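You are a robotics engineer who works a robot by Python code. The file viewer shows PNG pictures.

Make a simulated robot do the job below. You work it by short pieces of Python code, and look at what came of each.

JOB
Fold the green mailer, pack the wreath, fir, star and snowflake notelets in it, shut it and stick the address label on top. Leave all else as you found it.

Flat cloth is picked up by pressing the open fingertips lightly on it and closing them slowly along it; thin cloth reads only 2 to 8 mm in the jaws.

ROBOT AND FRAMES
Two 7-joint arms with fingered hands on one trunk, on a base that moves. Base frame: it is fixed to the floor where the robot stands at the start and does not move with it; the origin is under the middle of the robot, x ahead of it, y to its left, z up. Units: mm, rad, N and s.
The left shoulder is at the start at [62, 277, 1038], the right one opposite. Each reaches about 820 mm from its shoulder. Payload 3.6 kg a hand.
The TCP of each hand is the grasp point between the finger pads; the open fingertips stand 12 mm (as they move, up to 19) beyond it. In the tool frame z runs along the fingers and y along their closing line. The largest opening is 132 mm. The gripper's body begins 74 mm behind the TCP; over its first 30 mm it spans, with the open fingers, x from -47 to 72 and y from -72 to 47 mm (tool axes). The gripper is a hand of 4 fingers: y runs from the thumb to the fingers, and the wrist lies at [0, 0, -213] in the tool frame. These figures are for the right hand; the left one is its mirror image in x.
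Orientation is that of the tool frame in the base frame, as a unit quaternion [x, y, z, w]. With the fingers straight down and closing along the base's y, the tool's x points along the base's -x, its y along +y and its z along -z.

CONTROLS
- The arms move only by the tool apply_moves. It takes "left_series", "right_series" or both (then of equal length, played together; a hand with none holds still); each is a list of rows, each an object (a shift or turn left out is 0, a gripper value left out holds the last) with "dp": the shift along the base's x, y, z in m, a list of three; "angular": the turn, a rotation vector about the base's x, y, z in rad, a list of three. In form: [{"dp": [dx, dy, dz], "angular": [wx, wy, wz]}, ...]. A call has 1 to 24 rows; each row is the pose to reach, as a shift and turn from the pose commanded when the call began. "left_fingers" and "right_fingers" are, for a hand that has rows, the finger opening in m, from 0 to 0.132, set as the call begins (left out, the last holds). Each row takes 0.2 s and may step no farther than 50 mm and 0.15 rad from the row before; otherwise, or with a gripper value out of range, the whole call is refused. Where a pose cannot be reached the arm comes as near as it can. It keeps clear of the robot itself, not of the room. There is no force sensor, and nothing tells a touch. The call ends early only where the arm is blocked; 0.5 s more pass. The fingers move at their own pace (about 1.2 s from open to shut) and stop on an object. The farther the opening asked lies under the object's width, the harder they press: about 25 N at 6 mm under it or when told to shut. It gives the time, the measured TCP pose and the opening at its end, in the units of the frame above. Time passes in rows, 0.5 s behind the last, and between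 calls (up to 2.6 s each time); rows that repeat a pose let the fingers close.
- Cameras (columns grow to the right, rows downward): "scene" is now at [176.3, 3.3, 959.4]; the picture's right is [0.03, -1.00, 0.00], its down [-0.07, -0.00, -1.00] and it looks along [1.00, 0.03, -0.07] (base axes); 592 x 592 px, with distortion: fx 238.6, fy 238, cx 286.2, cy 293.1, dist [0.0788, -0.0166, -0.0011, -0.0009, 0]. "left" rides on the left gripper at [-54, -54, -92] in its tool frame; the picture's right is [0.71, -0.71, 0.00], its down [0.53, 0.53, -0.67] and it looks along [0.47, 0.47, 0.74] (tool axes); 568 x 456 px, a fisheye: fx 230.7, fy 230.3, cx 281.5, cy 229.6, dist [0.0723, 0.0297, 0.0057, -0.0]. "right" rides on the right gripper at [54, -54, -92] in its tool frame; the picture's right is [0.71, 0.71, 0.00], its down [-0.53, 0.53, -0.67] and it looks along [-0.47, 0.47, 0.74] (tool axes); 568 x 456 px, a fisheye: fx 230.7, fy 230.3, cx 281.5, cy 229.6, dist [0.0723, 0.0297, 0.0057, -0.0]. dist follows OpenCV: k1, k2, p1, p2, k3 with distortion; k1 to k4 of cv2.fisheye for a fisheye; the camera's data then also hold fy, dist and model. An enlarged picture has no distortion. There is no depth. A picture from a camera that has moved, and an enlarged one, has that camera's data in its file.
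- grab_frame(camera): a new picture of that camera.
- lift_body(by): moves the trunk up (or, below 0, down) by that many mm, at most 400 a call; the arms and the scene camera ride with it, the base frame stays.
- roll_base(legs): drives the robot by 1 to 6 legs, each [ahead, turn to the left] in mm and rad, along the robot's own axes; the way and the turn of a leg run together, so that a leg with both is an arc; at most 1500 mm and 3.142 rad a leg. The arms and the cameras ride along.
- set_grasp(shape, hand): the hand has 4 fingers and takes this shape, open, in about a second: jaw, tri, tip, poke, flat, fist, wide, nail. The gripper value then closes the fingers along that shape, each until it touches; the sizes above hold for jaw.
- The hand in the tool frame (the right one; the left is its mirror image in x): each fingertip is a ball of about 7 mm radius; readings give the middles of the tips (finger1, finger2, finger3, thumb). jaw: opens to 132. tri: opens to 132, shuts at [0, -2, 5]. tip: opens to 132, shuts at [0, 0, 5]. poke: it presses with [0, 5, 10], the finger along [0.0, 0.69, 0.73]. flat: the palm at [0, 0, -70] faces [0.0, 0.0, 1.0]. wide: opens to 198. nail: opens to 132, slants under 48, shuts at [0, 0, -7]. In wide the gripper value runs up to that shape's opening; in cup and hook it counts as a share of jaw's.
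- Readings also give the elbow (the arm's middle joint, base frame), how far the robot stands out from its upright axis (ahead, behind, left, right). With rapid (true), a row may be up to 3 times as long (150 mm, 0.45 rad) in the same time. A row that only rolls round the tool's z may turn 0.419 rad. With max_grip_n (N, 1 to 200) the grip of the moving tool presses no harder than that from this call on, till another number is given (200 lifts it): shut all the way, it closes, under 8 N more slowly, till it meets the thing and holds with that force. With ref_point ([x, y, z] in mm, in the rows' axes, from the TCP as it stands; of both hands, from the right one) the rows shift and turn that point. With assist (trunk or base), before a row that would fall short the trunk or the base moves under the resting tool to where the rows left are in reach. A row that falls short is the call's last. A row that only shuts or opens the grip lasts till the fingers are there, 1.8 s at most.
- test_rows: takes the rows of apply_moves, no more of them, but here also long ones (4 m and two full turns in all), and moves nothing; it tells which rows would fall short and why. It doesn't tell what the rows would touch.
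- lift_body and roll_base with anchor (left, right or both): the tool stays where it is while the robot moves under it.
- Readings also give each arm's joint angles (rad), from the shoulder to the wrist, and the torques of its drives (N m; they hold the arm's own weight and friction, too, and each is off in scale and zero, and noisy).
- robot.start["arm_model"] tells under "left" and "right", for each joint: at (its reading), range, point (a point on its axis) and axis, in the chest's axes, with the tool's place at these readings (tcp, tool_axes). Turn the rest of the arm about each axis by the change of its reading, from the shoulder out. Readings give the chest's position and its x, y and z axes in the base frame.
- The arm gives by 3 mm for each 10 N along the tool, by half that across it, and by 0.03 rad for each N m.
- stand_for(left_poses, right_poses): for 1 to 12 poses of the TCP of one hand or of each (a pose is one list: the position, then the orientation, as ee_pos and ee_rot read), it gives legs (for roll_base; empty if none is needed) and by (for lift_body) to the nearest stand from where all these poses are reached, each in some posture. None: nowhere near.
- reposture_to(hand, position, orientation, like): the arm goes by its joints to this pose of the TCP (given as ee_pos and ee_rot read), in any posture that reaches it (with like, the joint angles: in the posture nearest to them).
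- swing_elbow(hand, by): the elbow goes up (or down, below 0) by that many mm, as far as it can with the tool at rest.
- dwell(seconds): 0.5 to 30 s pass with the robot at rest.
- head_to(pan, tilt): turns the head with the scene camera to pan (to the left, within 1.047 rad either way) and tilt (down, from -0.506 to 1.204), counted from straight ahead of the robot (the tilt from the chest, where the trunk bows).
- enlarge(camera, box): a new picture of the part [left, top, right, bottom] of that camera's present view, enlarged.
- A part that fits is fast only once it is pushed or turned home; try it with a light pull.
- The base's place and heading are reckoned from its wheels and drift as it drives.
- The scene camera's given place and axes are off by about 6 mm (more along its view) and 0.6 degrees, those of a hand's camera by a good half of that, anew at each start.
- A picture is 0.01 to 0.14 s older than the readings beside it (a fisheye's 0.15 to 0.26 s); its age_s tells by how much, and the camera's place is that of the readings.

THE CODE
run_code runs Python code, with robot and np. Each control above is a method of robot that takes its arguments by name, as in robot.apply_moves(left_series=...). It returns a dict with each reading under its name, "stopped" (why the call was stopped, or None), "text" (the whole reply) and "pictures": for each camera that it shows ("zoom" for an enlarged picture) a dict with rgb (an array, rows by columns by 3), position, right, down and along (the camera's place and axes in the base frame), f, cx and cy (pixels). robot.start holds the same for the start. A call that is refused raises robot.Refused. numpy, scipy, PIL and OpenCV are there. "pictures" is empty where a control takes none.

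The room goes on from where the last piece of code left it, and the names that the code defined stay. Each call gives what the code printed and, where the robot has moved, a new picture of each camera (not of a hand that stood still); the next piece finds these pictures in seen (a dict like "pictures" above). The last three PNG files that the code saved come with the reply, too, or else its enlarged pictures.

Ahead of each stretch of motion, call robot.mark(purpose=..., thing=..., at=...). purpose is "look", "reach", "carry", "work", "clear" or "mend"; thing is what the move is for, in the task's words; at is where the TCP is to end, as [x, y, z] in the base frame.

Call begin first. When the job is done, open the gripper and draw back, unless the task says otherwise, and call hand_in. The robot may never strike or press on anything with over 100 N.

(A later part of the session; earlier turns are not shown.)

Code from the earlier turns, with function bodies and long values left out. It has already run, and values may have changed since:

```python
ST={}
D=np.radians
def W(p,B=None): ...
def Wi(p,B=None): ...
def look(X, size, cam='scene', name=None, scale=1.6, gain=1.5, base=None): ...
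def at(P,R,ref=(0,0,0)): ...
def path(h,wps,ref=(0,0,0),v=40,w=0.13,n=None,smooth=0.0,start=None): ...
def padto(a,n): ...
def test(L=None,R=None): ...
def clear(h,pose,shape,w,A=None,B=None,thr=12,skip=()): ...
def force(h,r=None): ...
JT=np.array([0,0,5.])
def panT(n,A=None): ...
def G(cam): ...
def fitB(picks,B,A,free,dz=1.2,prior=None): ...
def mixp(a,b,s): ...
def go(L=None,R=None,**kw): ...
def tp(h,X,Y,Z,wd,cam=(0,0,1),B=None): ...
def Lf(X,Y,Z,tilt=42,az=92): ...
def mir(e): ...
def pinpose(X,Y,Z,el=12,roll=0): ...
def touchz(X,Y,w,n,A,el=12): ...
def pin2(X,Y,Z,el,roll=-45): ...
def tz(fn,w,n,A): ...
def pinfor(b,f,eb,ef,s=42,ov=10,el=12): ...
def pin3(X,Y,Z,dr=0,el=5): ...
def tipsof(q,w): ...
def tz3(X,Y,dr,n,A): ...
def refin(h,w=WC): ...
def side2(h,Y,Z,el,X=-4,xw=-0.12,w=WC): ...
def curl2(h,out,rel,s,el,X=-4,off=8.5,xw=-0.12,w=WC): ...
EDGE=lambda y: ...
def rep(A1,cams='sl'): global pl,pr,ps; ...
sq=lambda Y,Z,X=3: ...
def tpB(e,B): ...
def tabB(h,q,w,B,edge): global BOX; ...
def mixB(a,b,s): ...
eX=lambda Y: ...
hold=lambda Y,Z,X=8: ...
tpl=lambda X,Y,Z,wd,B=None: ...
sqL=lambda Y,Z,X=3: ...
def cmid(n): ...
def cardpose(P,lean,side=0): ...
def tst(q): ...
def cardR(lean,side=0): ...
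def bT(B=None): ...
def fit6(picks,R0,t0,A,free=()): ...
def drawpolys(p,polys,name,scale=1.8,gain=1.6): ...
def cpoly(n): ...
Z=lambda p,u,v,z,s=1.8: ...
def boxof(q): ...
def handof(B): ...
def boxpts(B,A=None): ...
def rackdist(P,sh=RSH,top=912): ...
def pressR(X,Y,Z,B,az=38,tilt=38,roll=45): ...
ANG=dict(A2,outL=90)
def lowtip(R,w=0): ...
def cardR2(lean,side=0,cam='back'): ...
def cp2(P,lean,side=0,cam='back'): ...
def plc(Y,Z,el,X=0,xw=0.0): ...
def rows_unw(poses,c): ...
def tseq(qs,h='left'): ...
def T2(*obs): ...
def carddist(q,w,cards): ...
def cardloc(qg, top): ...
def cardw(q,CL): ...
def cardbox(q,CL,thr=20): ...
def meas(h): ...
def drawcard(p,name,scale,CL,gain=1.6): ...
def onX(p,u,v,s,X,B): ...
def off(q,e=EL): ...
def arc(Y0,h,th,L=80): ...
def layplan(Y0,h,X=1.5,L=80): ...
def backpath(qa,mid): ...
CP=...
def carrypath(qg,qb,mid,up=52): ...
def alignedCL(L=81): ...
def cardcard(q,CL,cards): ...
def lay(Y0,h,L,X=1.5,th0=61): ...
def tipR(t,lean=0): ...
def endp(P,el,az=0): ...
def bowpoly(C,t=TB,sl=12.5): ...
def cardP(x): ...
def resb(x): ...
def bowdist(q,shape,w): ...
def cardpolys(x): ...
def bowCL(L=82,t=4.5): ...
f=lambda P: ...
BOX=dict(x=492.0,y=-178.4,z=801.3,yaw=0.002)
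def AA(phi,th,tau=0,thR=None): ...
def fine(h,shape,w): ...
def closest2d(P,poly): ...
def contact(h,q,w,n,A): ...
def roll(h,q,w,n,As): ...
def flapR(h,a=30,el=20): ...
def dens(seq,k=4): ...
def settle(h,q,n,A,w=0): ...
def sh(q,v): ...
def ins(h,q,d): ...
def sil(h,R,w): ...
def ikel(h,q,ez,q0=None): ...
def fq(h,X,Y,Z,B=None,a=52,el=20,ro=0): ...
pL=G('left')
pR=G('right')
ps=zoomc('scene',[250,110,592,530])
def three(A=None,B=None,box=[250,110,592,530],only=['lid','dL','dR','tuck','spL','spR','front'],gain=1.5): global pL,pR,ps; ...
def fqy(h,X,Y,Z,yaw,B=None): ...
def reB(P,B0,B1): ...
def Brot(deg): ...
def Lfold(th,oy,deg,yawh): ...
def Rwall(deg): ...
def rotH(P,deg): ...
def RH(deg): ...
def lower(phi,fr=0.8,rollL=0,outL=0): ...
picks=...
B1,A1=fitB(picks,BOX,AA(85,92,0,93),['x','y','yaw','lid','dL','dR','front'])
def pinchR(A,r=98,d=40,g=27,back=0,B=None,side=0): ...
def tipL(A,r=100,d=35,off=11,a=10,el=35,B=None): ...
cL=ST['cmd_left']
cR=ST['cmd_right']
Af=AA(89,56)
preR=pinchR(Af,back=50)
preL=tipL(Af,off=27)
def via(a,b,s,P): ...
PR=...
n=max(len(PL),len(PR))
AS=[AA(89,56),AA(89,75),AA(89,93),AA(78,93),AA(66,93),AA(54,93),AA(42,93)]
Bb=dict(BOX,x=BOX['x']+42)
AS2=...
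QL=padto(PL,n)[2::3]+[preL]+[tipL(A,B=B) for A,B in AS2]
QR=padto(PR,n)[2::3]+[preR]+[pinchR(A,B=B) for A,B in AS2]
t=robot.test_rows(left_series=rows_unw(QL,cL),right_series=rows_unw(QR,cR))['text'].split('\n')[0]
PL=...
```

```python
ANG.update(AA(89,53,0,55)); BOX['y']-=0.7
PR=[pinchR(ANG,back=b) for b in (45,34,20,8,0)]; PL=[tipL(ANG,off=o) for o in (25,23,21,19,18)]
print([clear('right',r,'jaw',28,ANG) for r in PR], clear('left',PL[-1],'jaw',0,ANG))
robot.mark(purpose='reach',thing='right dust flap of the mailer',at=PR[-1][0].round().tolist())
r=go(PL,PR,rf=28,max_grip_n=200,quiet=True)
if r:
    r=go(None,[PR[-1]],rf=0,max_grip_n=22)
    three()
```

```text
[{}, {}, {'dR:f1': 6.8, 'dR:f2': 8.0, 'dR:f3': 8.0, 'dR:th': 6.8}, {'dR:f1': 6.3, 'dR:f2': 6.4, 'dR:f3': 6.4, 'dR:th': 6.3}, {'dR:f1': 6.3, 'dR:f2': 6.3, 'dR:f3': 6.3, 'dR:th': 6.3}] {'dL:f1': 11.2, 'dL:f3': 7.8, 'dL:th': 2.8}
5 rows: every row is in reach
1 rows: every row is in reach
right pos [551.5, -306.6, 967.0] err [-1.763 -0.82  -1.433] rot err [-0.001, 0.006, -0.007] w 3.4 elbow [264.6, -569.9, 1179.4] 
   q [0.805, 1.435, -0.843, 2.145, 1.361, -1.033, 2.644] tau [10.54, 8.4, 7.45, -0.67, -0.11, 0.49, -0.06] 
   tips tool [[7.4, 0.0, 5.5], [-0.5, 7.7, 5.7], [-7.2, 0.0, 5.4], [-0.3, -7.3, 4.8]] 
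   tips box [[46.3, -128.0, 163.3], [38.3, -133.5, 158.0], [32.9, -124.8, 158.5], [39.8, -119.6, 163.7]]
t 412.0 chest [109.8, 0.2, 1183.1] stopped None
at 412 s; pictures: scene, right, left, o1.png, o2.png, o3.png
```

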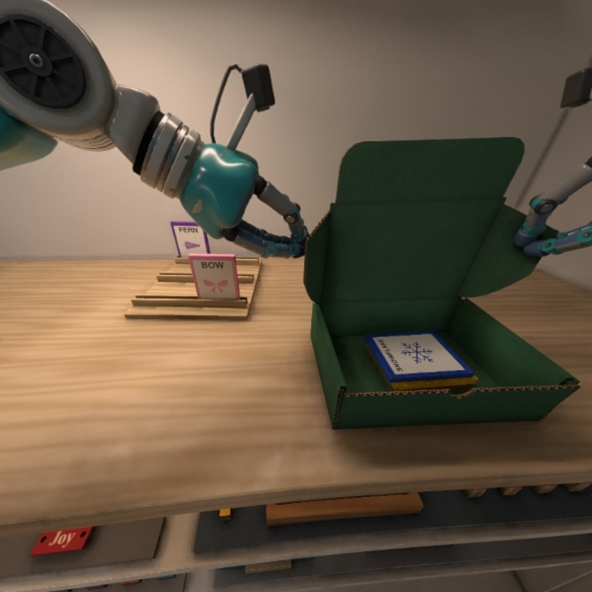

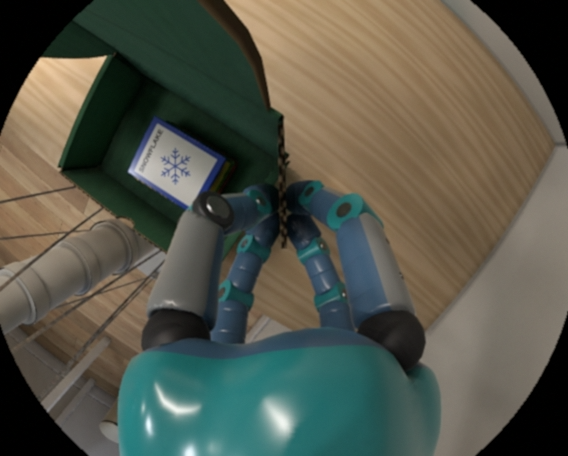

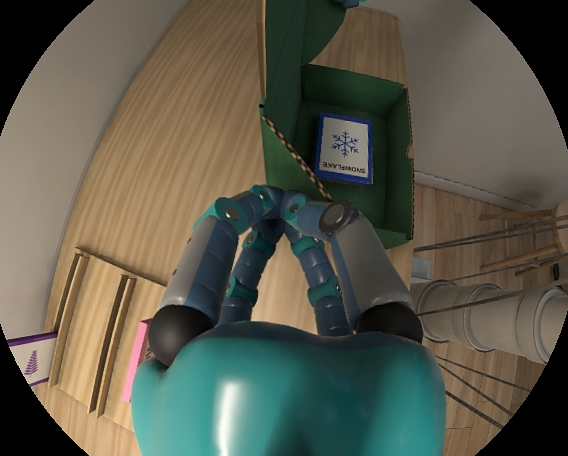

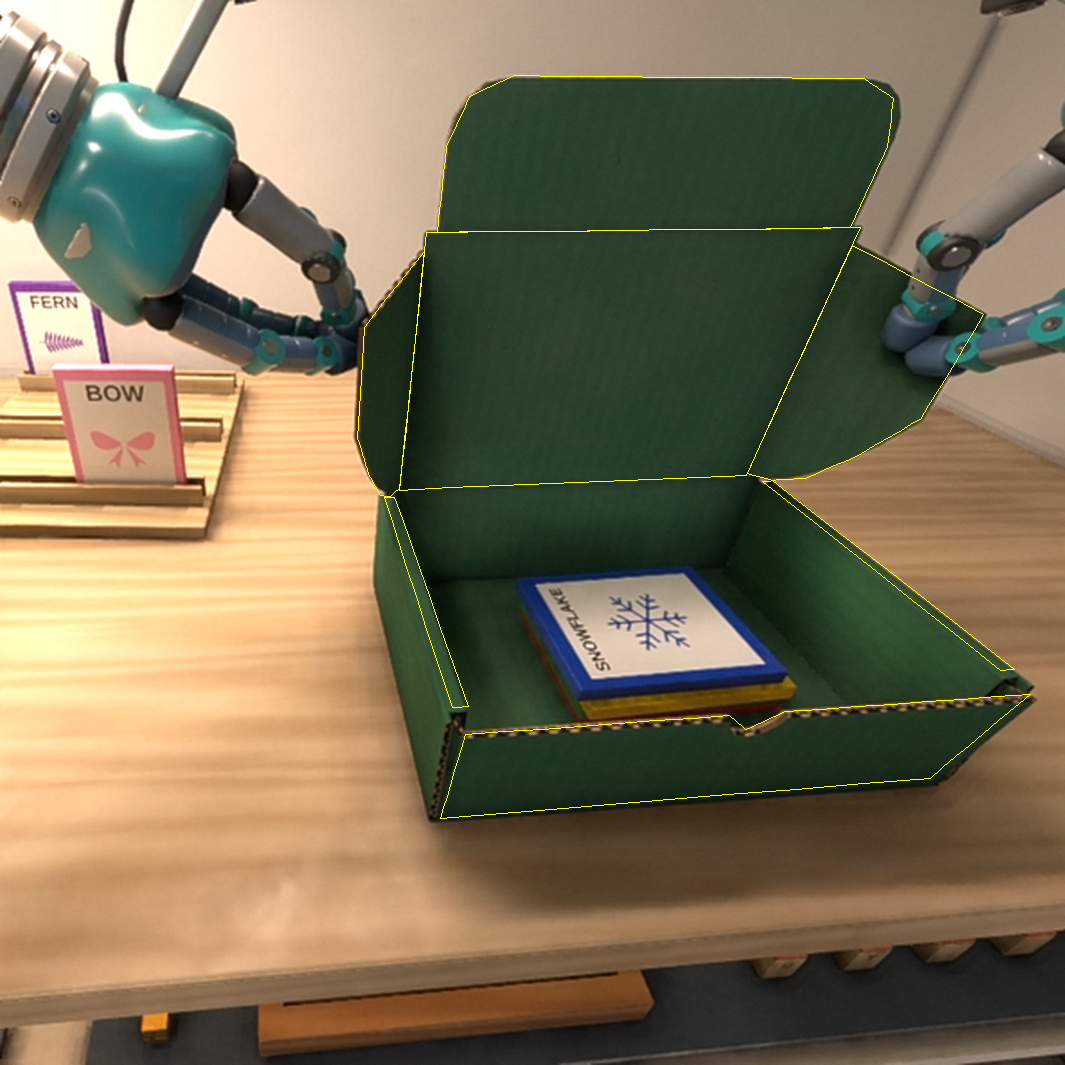

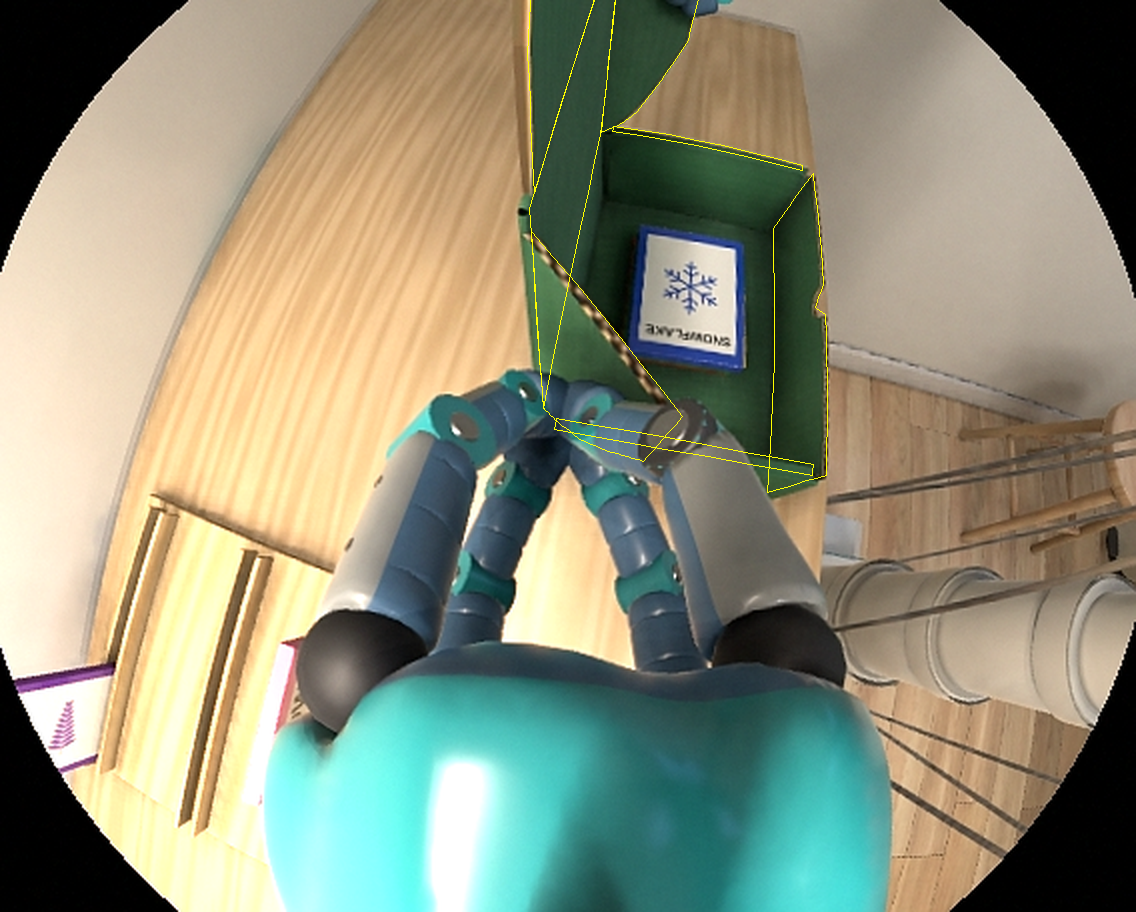

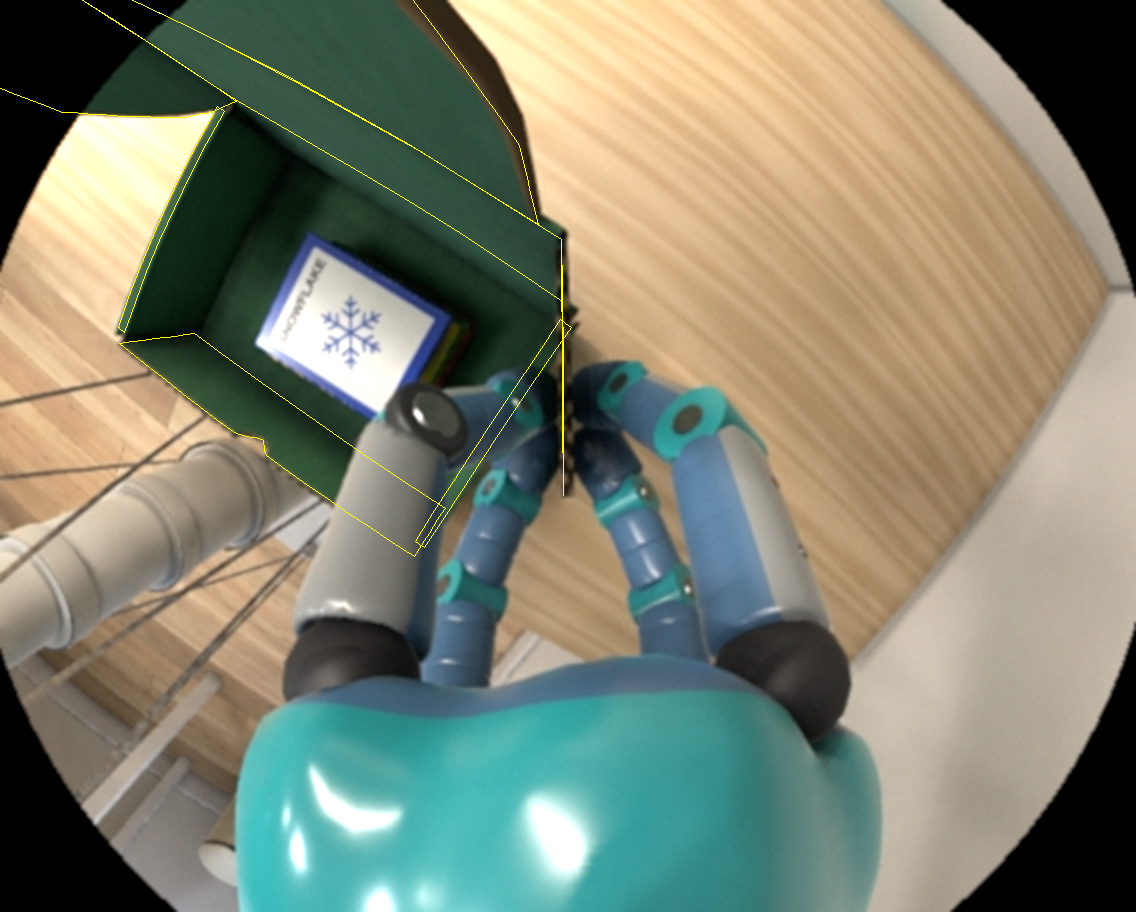

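```python
Bb=dict(BOX,x=BOX['x']+42)
K=[(54,12,0),(61,10,0),(70,9,0),(79,8.5,0.03),(87,8,0.12),(92,8,0.3),(94,8,0.52),(94,8,0.74),(94,8,0.91),(94,8,1)]
PL=[tipL(AA(89,th),off=o,B=mixB(BOX,Bb,s)) for th,o,s in K]; PR=[pinchR(AA(89,th,0,max(55,th)),B=mixB(BOX,Bb,s)) for th,o,s in K]
print([carddist(l,0,CP) for l in PL])
robot.mark(purpose='work',thing='dust flaps of the mailer',at=PR[-1][0].round().tolist())
r=go(PL,PR)
print(force('left').round(1),force('right').round(1))
three(AA(89,94),Bb)
```

```text
[{}, {}, {}, {}, {}, {}, {}, {}, {}, {}]
12 rows: every row is in reach
left pos [586.0, -65.7, 969.5] err [1.239 0.888 0.668] rot err [0.001, 0.006, -0.001] w 0.1 elbow [408.6, 351.6, 1034.5] 
   q [0.951, 0.436, -0.857, 1.646, -1.883, 0.902, -1.065] tau [15.15, 0.45, 3.49, 3.04, 0.19, -1.07, 0.02] 
   tips tool [[-5.8, -0.2, 4.2], [0.6, 4.8, 5.0], [5.7, 0.0, 6.2], [0.1, -4.5, 4.8]] 
   tips box [[85.9, 106.5, 169.2], [84.2, 110.3, 162.2], [77.4, 108.2, 161.4], [78.8, 105.4, 168.0]]
right pos [586.4, -280.7, 969.1] err [-0.307 -1.811  0.798] rot err [-0.002, 0.007, -0.002] w 3.5 elbow [320.0, -412.2, 967.8] 
   q [0.548, 0.524, -0.185, 2.107, 0.517, -1.993, 2.962] tau [12.95, 4.31, 3.68, 1.17, 0.34, 0.7, -0.1] 
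   tips tool [[7.5, -0.3, 4.9], [-0.5, 7.7, 5.7], [-7.2, 0.0, 5.4], [-0.3, -5.9, 4.0]] 
   tips box [[80.1, -108.8, 166.0], [70.4, -108.1, 160.1], [71.7, -98.0, 160.7], [79.0, -99.2, 166.1]]
t 414.9 chest [110.2, -0.7, 1182.7] stopped None
[-2.8 11.   2.5] [-4.  -2.5  2.3]
at 415 s; pictures: scene, right, left, o1.png, o2.png, o3.png
```

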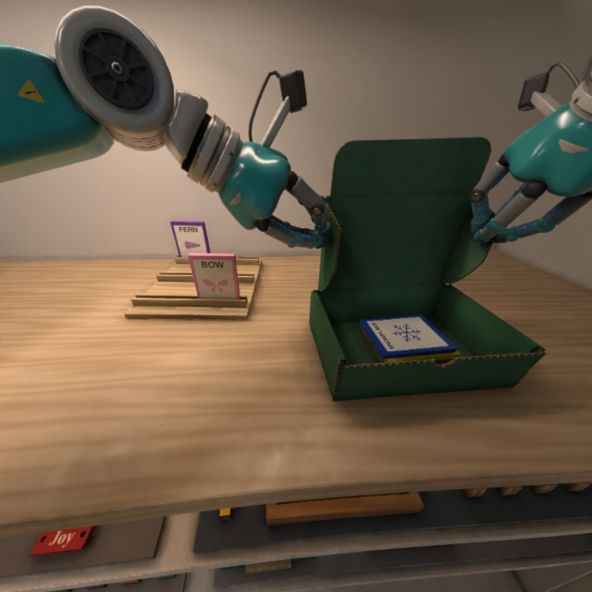

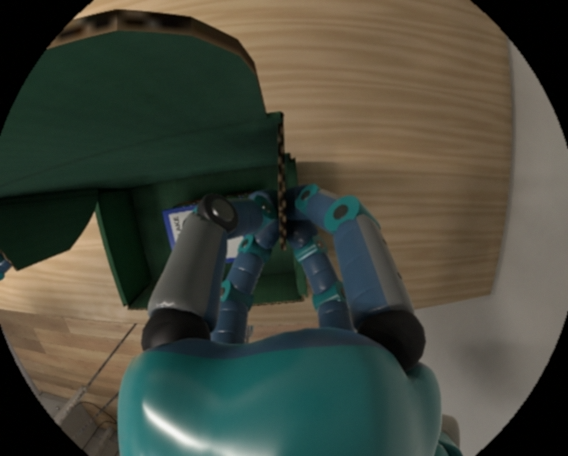

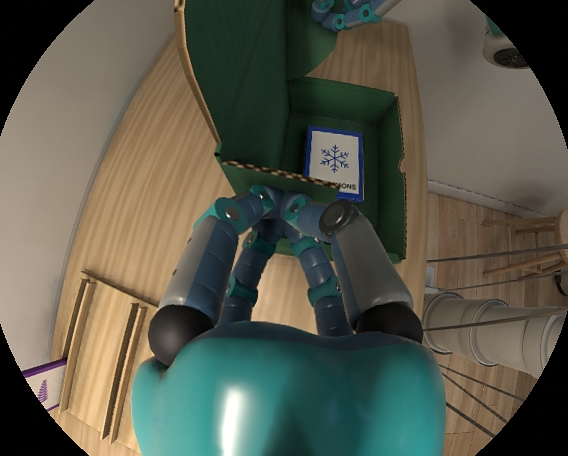

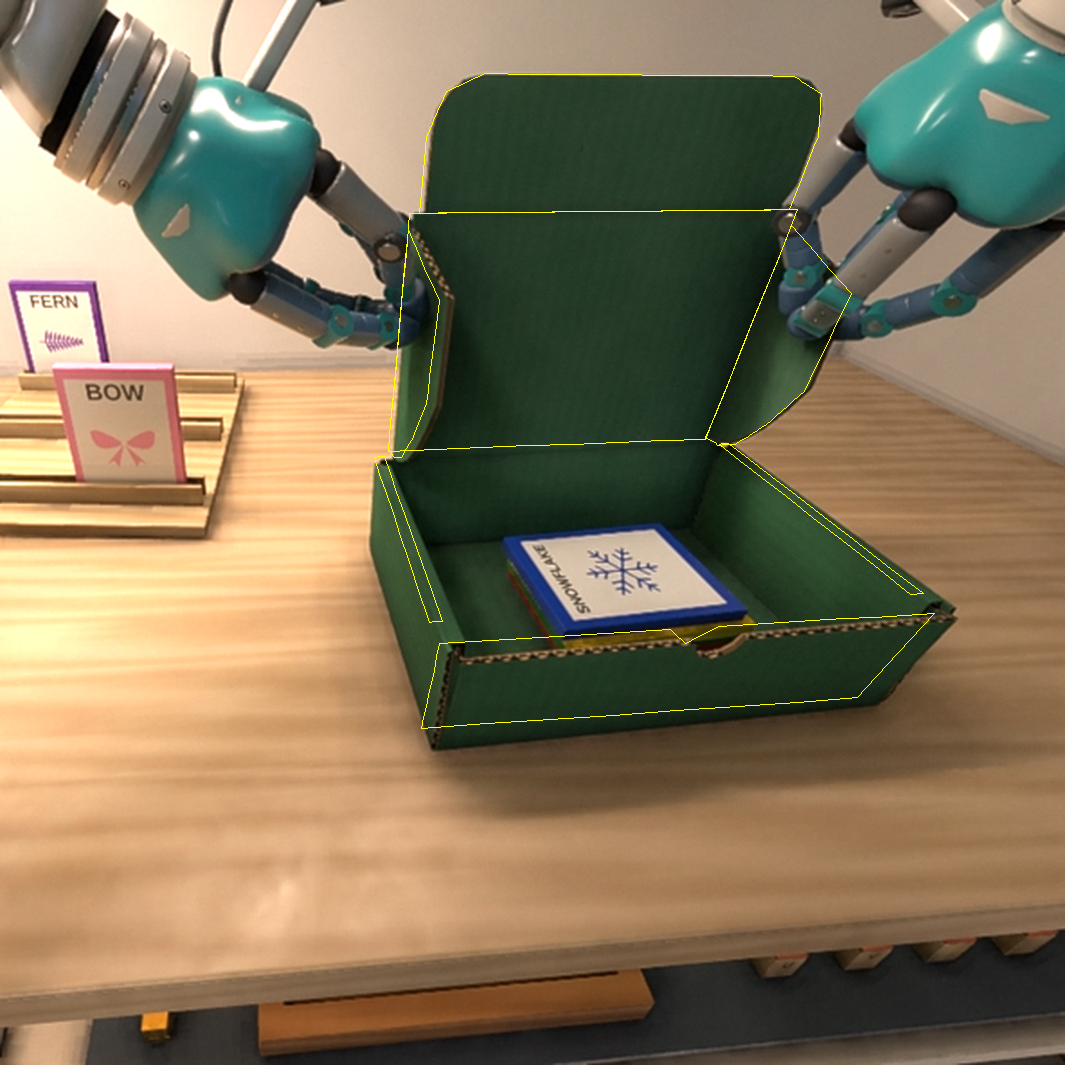

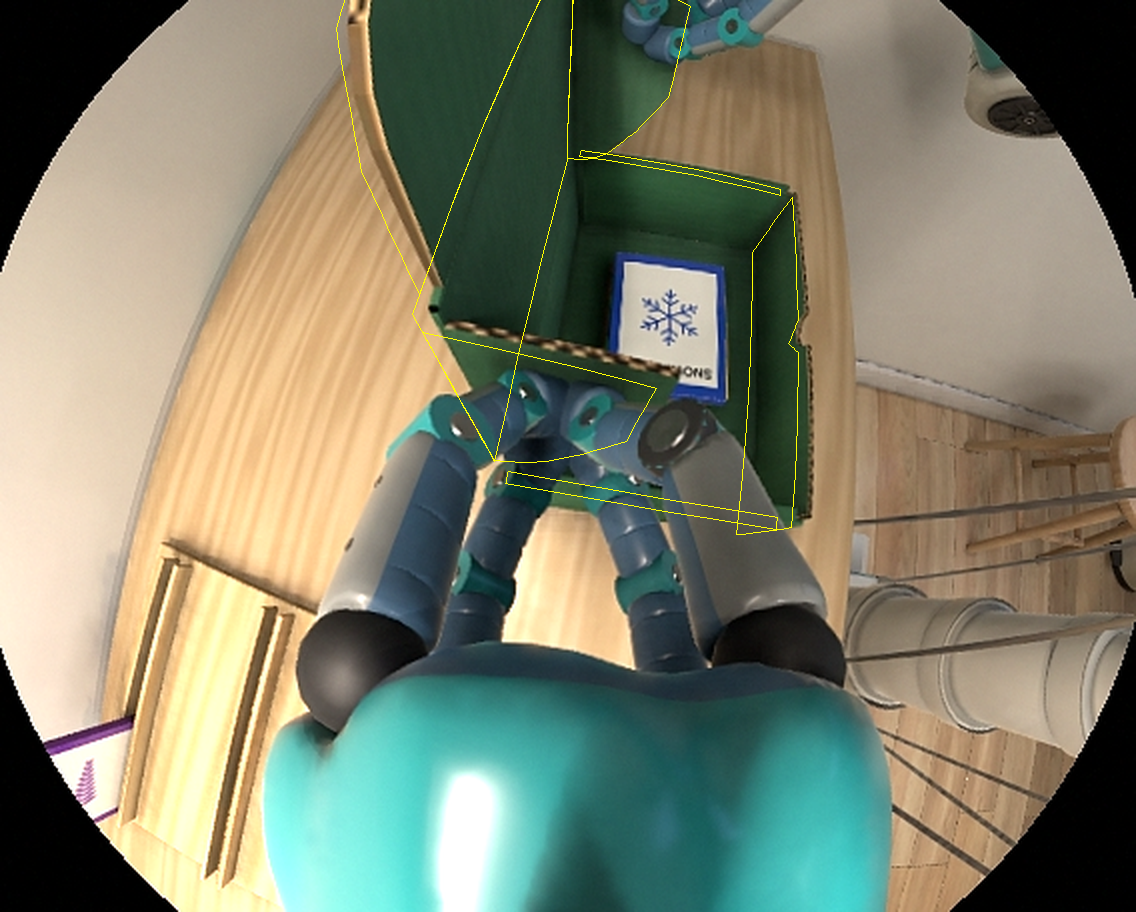

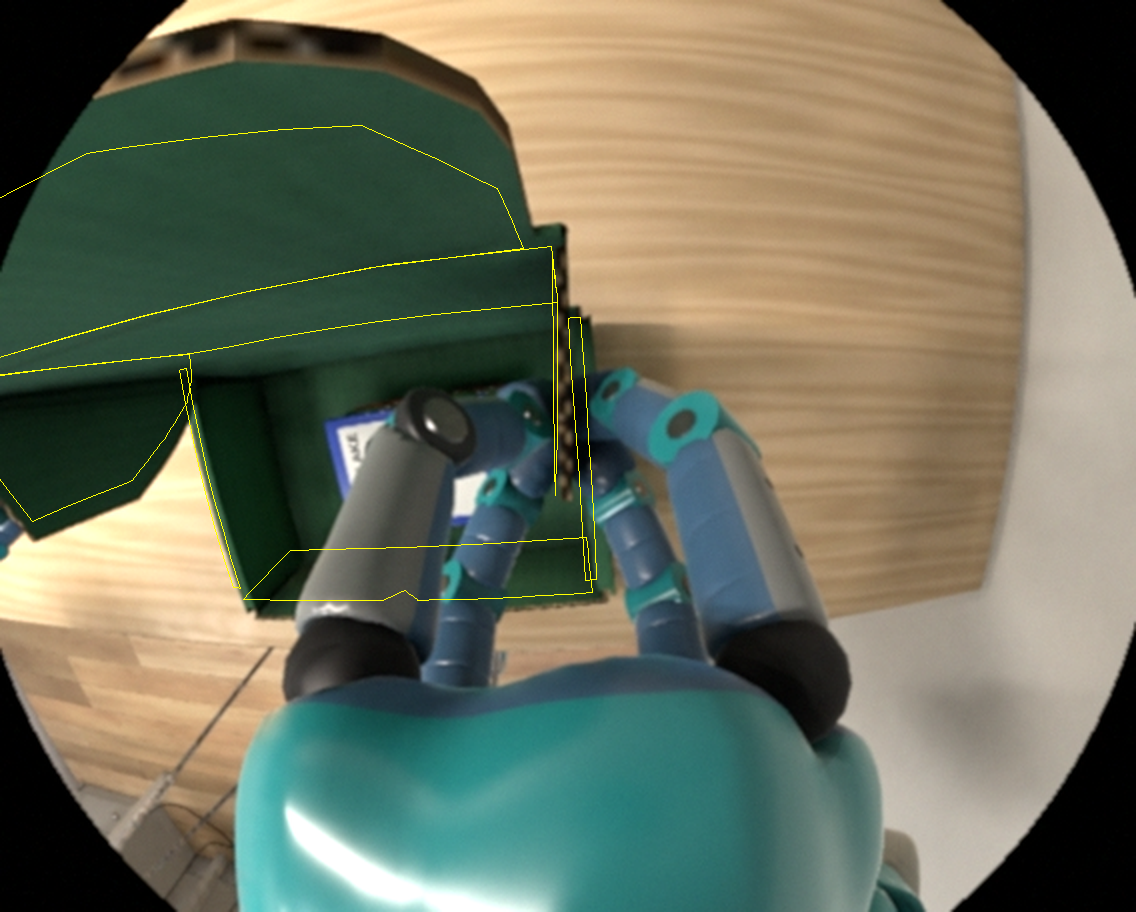

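```python
picks=[(ps,460,660,1.8,'front',(-135.7,110.5),0),(ps,712,653,1.8,'front',(-125,0),0),(ps,955,617,1.8,'front',(-135.7,-110.5),0),(ps,411,214,1.8,'lid',(276,102.8),0),
 (ps,451,298,1.8,'dL',(249.5,158),0),
 (pL,799,336,2,'front',(-125,0),0),(pL,797,196,2,'front',(-135.7,-110.5),0),(pL,809,516,2,'front',(-135.7,110.5),0),(pL,678,374,2,'dL',(249.5,158),0),(pL,445,326,2,'dL',(268,102.8),0),(pL,437,305,2,'lid',(276,102.8),0),
 (pR,258,615,2,'front',(-135.7,110.5),0),(pR,606,602,2,'front',(-135.7,-110.5),0),(pR,566,497,2,'dR',(249.5,-158),0),(pR,563,228,2,'lid',(276,-102.8),0),(pR,35,538,2,'dL',(249.5,158),0)]
B1,A1=fitB(picks,Bb,AA(91,98,0,95),['x','y','yaw','lid','dL','dR','front'])
BOX.update(B1); ANG.update(A1)
for h,n in (('left','dL'),('right','dR')):
    R_,t_=panT(n); print(h,Wi([meas(h)[0]+meas(h)[1]@JT]).round(1),((Wi([meas(h)[0]+meas(h)[1]@JT])-t_)@R_).round(1))
cL=ST['cmd_left']; cR=ST['cmd_right']; phi0=180-ANG['back']-ANG['lid']; HG=W([75.65,0,65.3]); ay=bT()[0][:,1]; print(phi0)
def lower(phi):
    dg=phi0-phi; return at(rotH(cL[0]+cL[1]@JT,dg),cL[1],JT),(rotH(cR[0],dg),RH(dg)@cR[1])
for phi in (85,70,55,42):
    l,r=lower(phi); A=AA(phi,97,0,95); print(phi,clear('left',l,'jaw',0,A,skip=('dL',)),clear('right',r,'jaw',3,A,skip=('dR',)),(r[0]+r[1]@[0,0,-213]).round(0))
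Q=[lower(p) for p in (88,82,76,70,64,58,52,47,42)]
test([q[0] for q in Q],[q[1] for q in Q])
```

```text
{'x': 543.2, 'y': -184.9, 'yaw': 0.067, 'lid': 1.1, 'dL': 94.1, 'dR': 94.9, 'front': 85.8} res mm [1.4 1.5 1.  2.1 0.1 0.9 2.4 1.2 0.5 0.4 1.  1.5 2.3 0.3 0.9 0.6]
left [[ 51.3 112.1 165.3]] [[236.5 130.1 -11.2]]
right [[ 39.  -98.7 163.4]] [[ 234.1 -143.3    0.7]]
92.10715268316554
85 {'lid:f1': 11.7} {} [ 452. -278. 1137.]
70 {'lid:f1': 9.0} {} [ 388. -283. 1083.]
55 {'lid:f1': 7.4} {} [ 340. -286. 1014.]
42 {'lid:f1': 6.8} {'front:f2': 10.4, 'efR:f2': 10.5, 'outR:f2': 5.3, 'spR:f2': 5.3, 'inR:f2': 8.6} [ 314. -287.  947.]
9 rows: every row is in reach
at 415 s; pictures: scene
```

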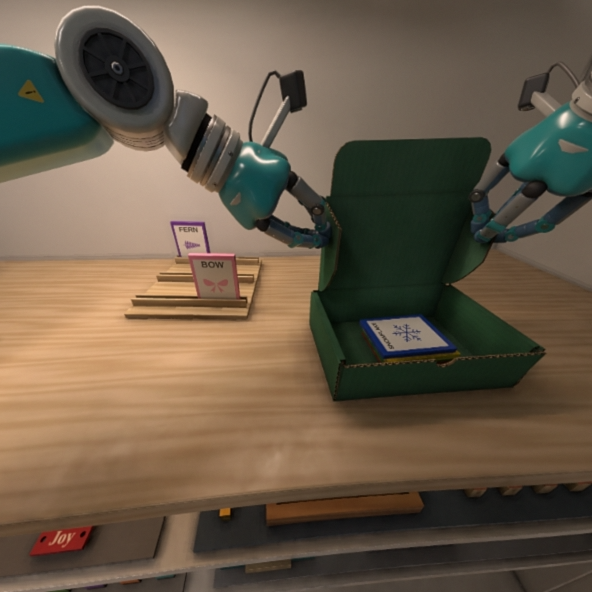

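```python
Q=[lower(p) for p in (89,84,79,74,69,64)]
robot.mark(purpose='work',thing='lid and dust flaps of the mailer',at=Q[-1][1][0].round().tolist())
r=go([q[0] for q in Q],[q[1] for q in Q])
print(force('left').round(1),force('right').round(1))
three(AA(64,94,0,95))
```

```text
6 rows: every row is in reach
left pos [541.7, -70.8, 947.7] err [ 0.626 -1.279  2.682] rot err [0.0, 0.003, -0.002] w 0.1 elbow [385.8, 358.2, 1010.2] 
   q [0.86, 0.447, -0.906, 1.791, -2.03, 0.885, -0.944] tau [12.9, 0.25, 2.7, 3.09, -0.02, -1.03, 0.02] 
   tips tool [[-5.8, -0.2, 4.2], [0.6, 4.8, 5.0], [5.7, 0.0, 6.2], [0.1, -4.5, 4.8]] 
   tips box [[10.9, 108.7, 147.4], [9.3, 112.5, 140.4], [2.5, 110.7, 139.6], [3.7, 107.9, 146.2]]
right pos [542.8, -283.4, 939.2] err [-0.636 -1.606  1.051] rot err [-0.004, 0.004, -0.006] w 3.5 elbow [154.5, -365.1, 884.6] 
   q [-0.002, 0.279, -0.129, 2.419, 0.044, -1.4, 2.704] tau [5.03, 0.87, 1.73, 1.69, 0.49, 0.53, -0.12] 
   tips tool [[7.5, -0.3, 4.9], [0.0, 7.7, 3.6], [-7.2, 0.0, 5.4], [-0.3, -5.9, 4.0]] 
   tips box [[-0.4, -104.0, 139.5], [-7.6, -103.3, 131.1], [-4.9, -93.0, 130.9], [-1.1, -94.4, 139.1]]
t 416.6 chest [109.5, -0.2, 1182.5] stopped None
[-2.9 12.4  4. ] [-8.6 -2.4  3.7]
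at 417 s; pictures: scene, right, left, o1.png, o2.png, o3.png
```

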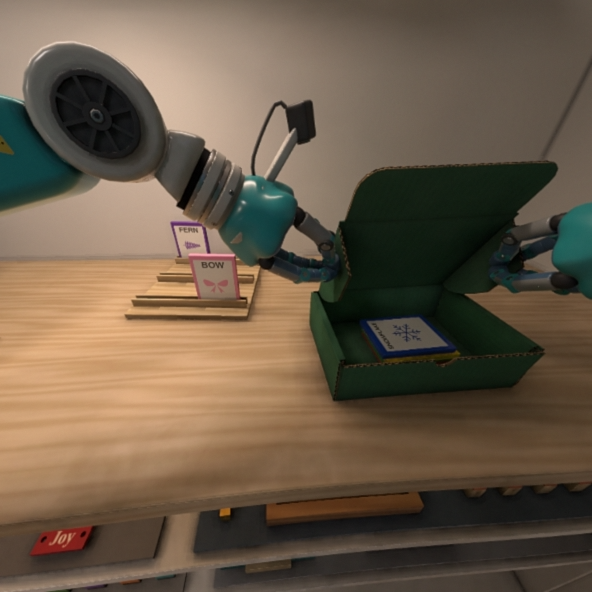

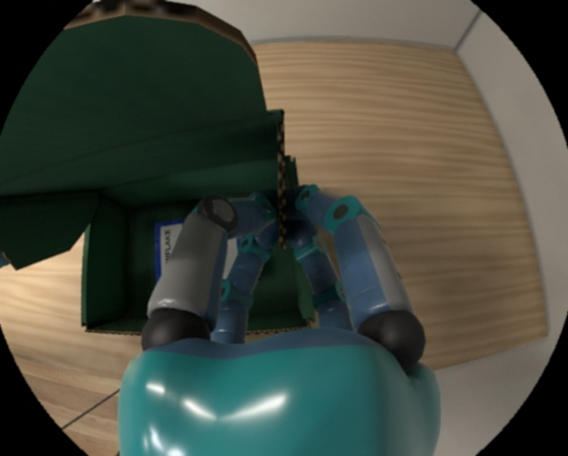

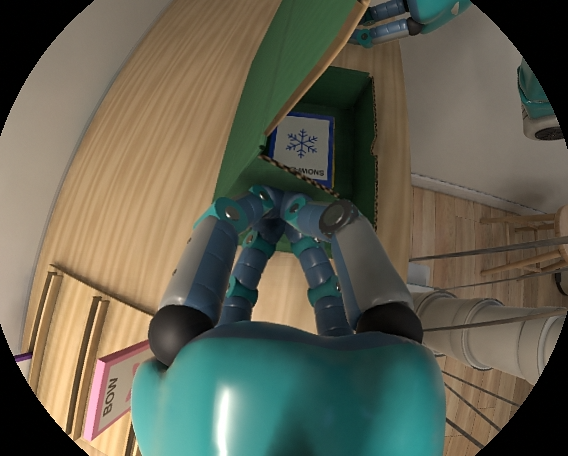

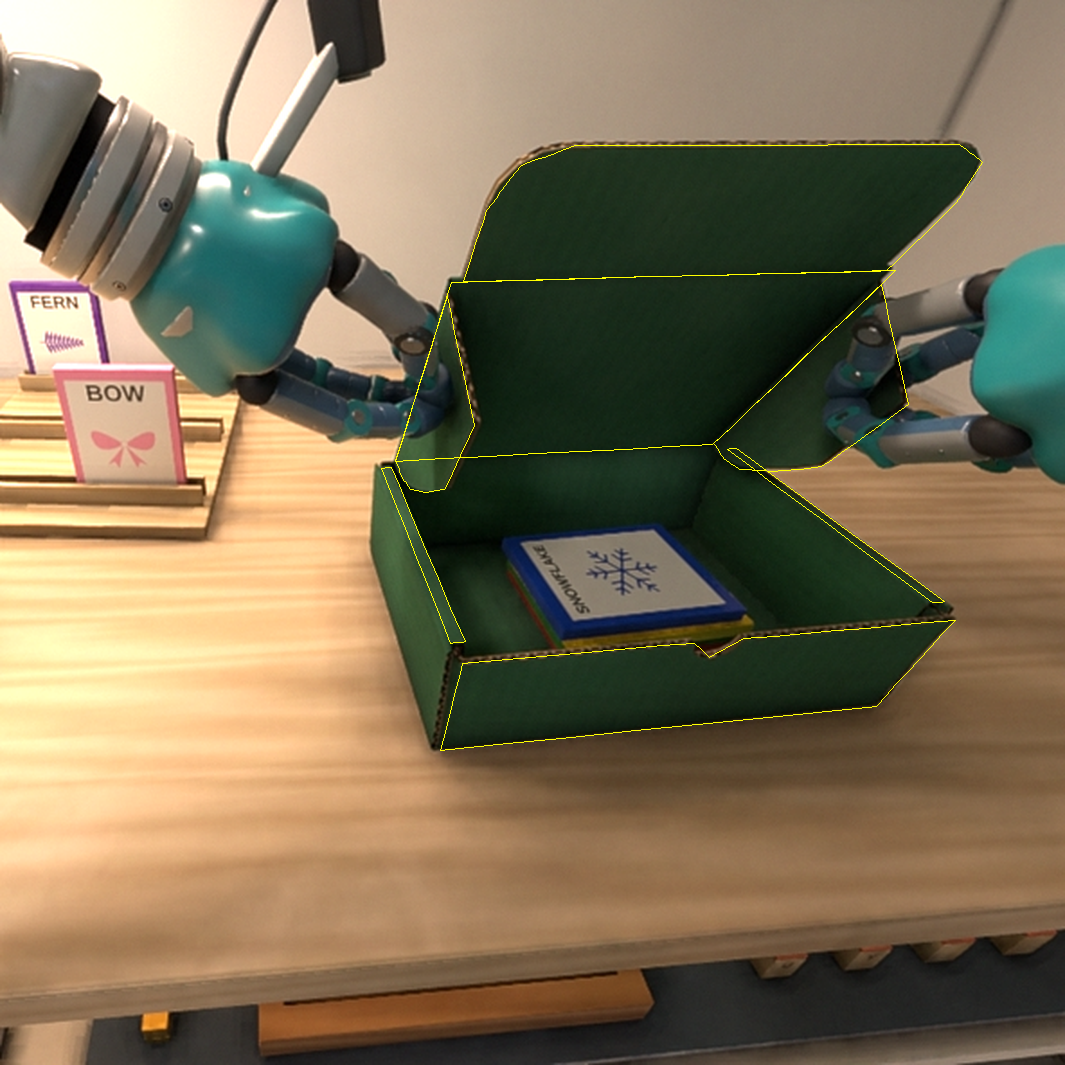

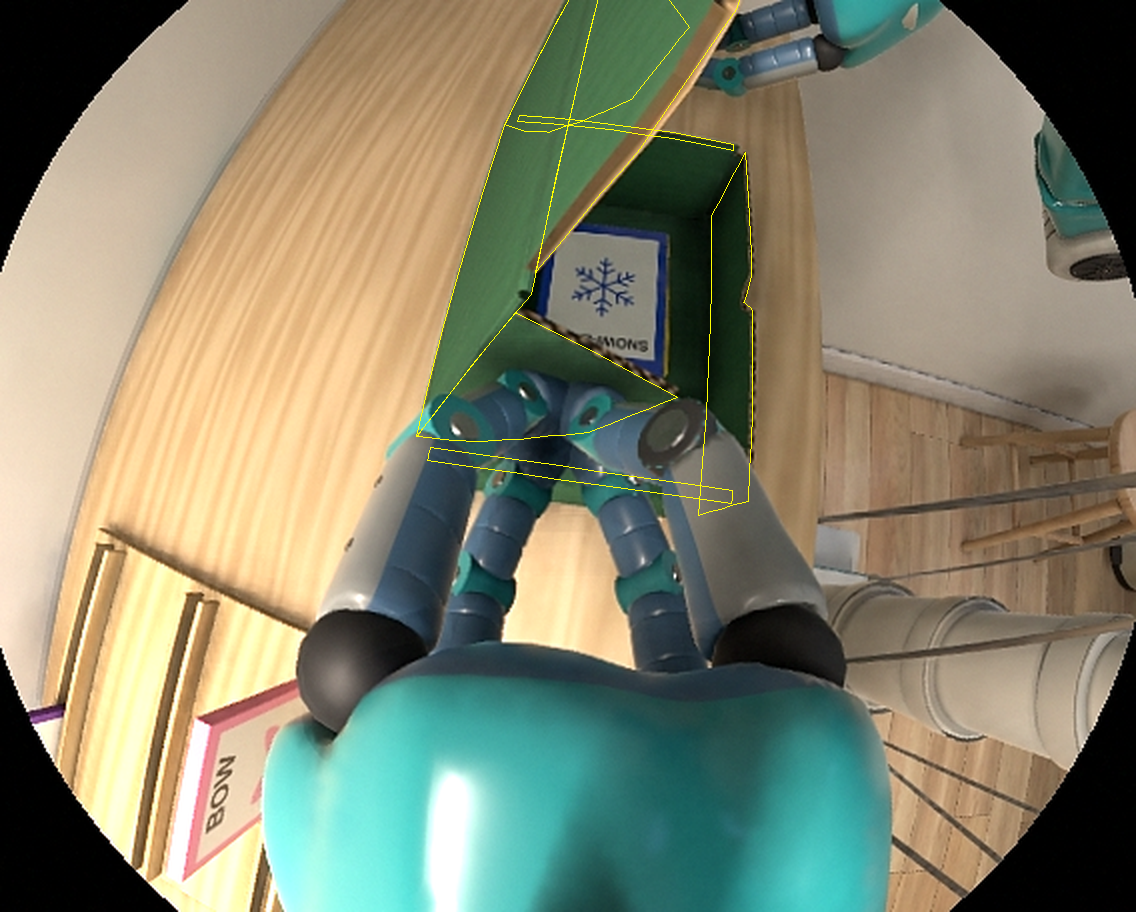

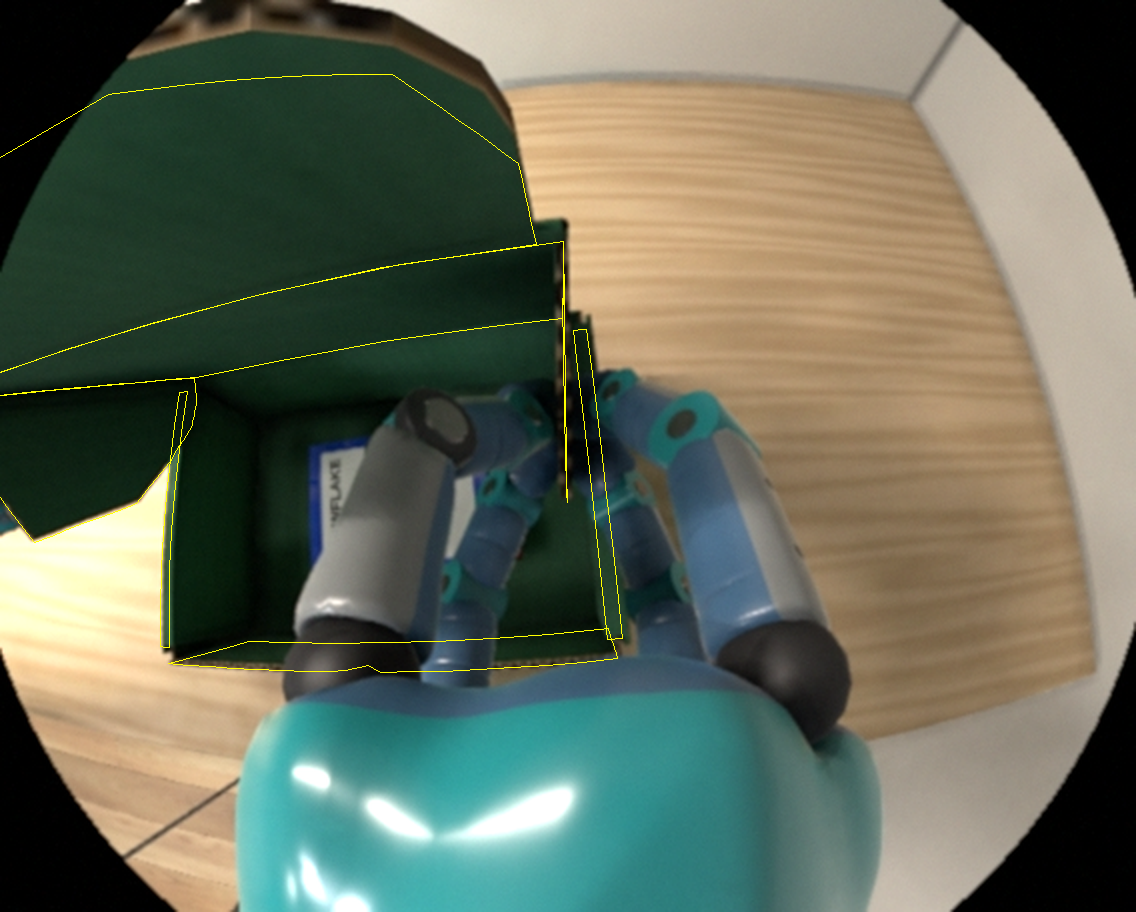

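```python
Q=[lower(p) for p in (60,55,50,46)]
PL=[sh(q[0],[0,o,0]) for q,o in zip(Q,(0,0.5,1,2))]; PR=[q[1] for q in Q]
PL+=[sh(PL[-1],[2,9,1]),sh(PL[-1],[8,24,6]),sh(PL[-1],[18,38,14])]
print([clear('right',PR[-1],'jaw',w,AA(46,92),skip=('dR',)) for w in (3,22)],[carddist(l,0,CP) for l in PL])
robot.mark(purpose='work',thing='lid and dust flaps of the mailer',at=PR[-1][0].round().tolist())
r=go(PL,PR)
print(force('left').round(1),force('right').round(1))
three(AA(46,88,0,93))
```

```text
[{}, {'outR:f2': 11.4, 'spR:f2': 11.4}] [{}, {}, {}, {}, {}, {}, {}]
7 rows: every row is in reach
left pos [537.5, -30.2, 935.1] err [ 1.047 -0.459  1.243] rot err [0.001, 0.005, -0.003] w 0.1 elbow [373.2, 397.4, 1005.2] 
   q [0.798, 0.559, -0.892, 1.861, -1.967, 0.857, -1.009] tau [12.7, 2.04, 3.3, 2.29, 0.02, -0.67, 0.01] 
   tips tool [[-5.8, -0.2, 4.2], [0.6, 4.8, 5.0], [6.2, -0.3, 7.3], [0.1, -4.5, 4.8]] 
   tips box [[9.4, 149.5, 134.8], [7.8, 153.3, 127.8], [0.6, 150.6, 126.2], [2.3, 148.7, 133.6]]
right pos [524.0, -283.5, 908.7] err [-1.376 -0.494 -0.635] rot err [-0.004, 0.008, -0.006] w 3.5 elbow [45.4, -313.3, 884.4] 
   q [-0.33, 0.117, -0.134, 2.337, -0.051, -0.707, 2.564] tau [1.3, 0.53, 1.07, 1.96, 0.27, 0.29, -0.05] 
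   tips tool [[7.5, -0.3, 4.9], [-0.1, 7.0, 4.3], [-7.2, 0.0, 5.4], [-0.3, -5.9, 4.0]] 
   tips box [[-19.9, -102.8, 110.9], [-23.4, -101.7, 101.0], [-21.6, -91.8, 101.3], [-20.5, -93.2, 110.4]]
t 418.5 chest [110.4, -0.2, 1182.7] stopped None
[-2.8  9.1  3.8] [-13.9  -0.8   3.7]
at 419 s; pictures: scene, right, left, o1.png, o2.png, o3.png
```

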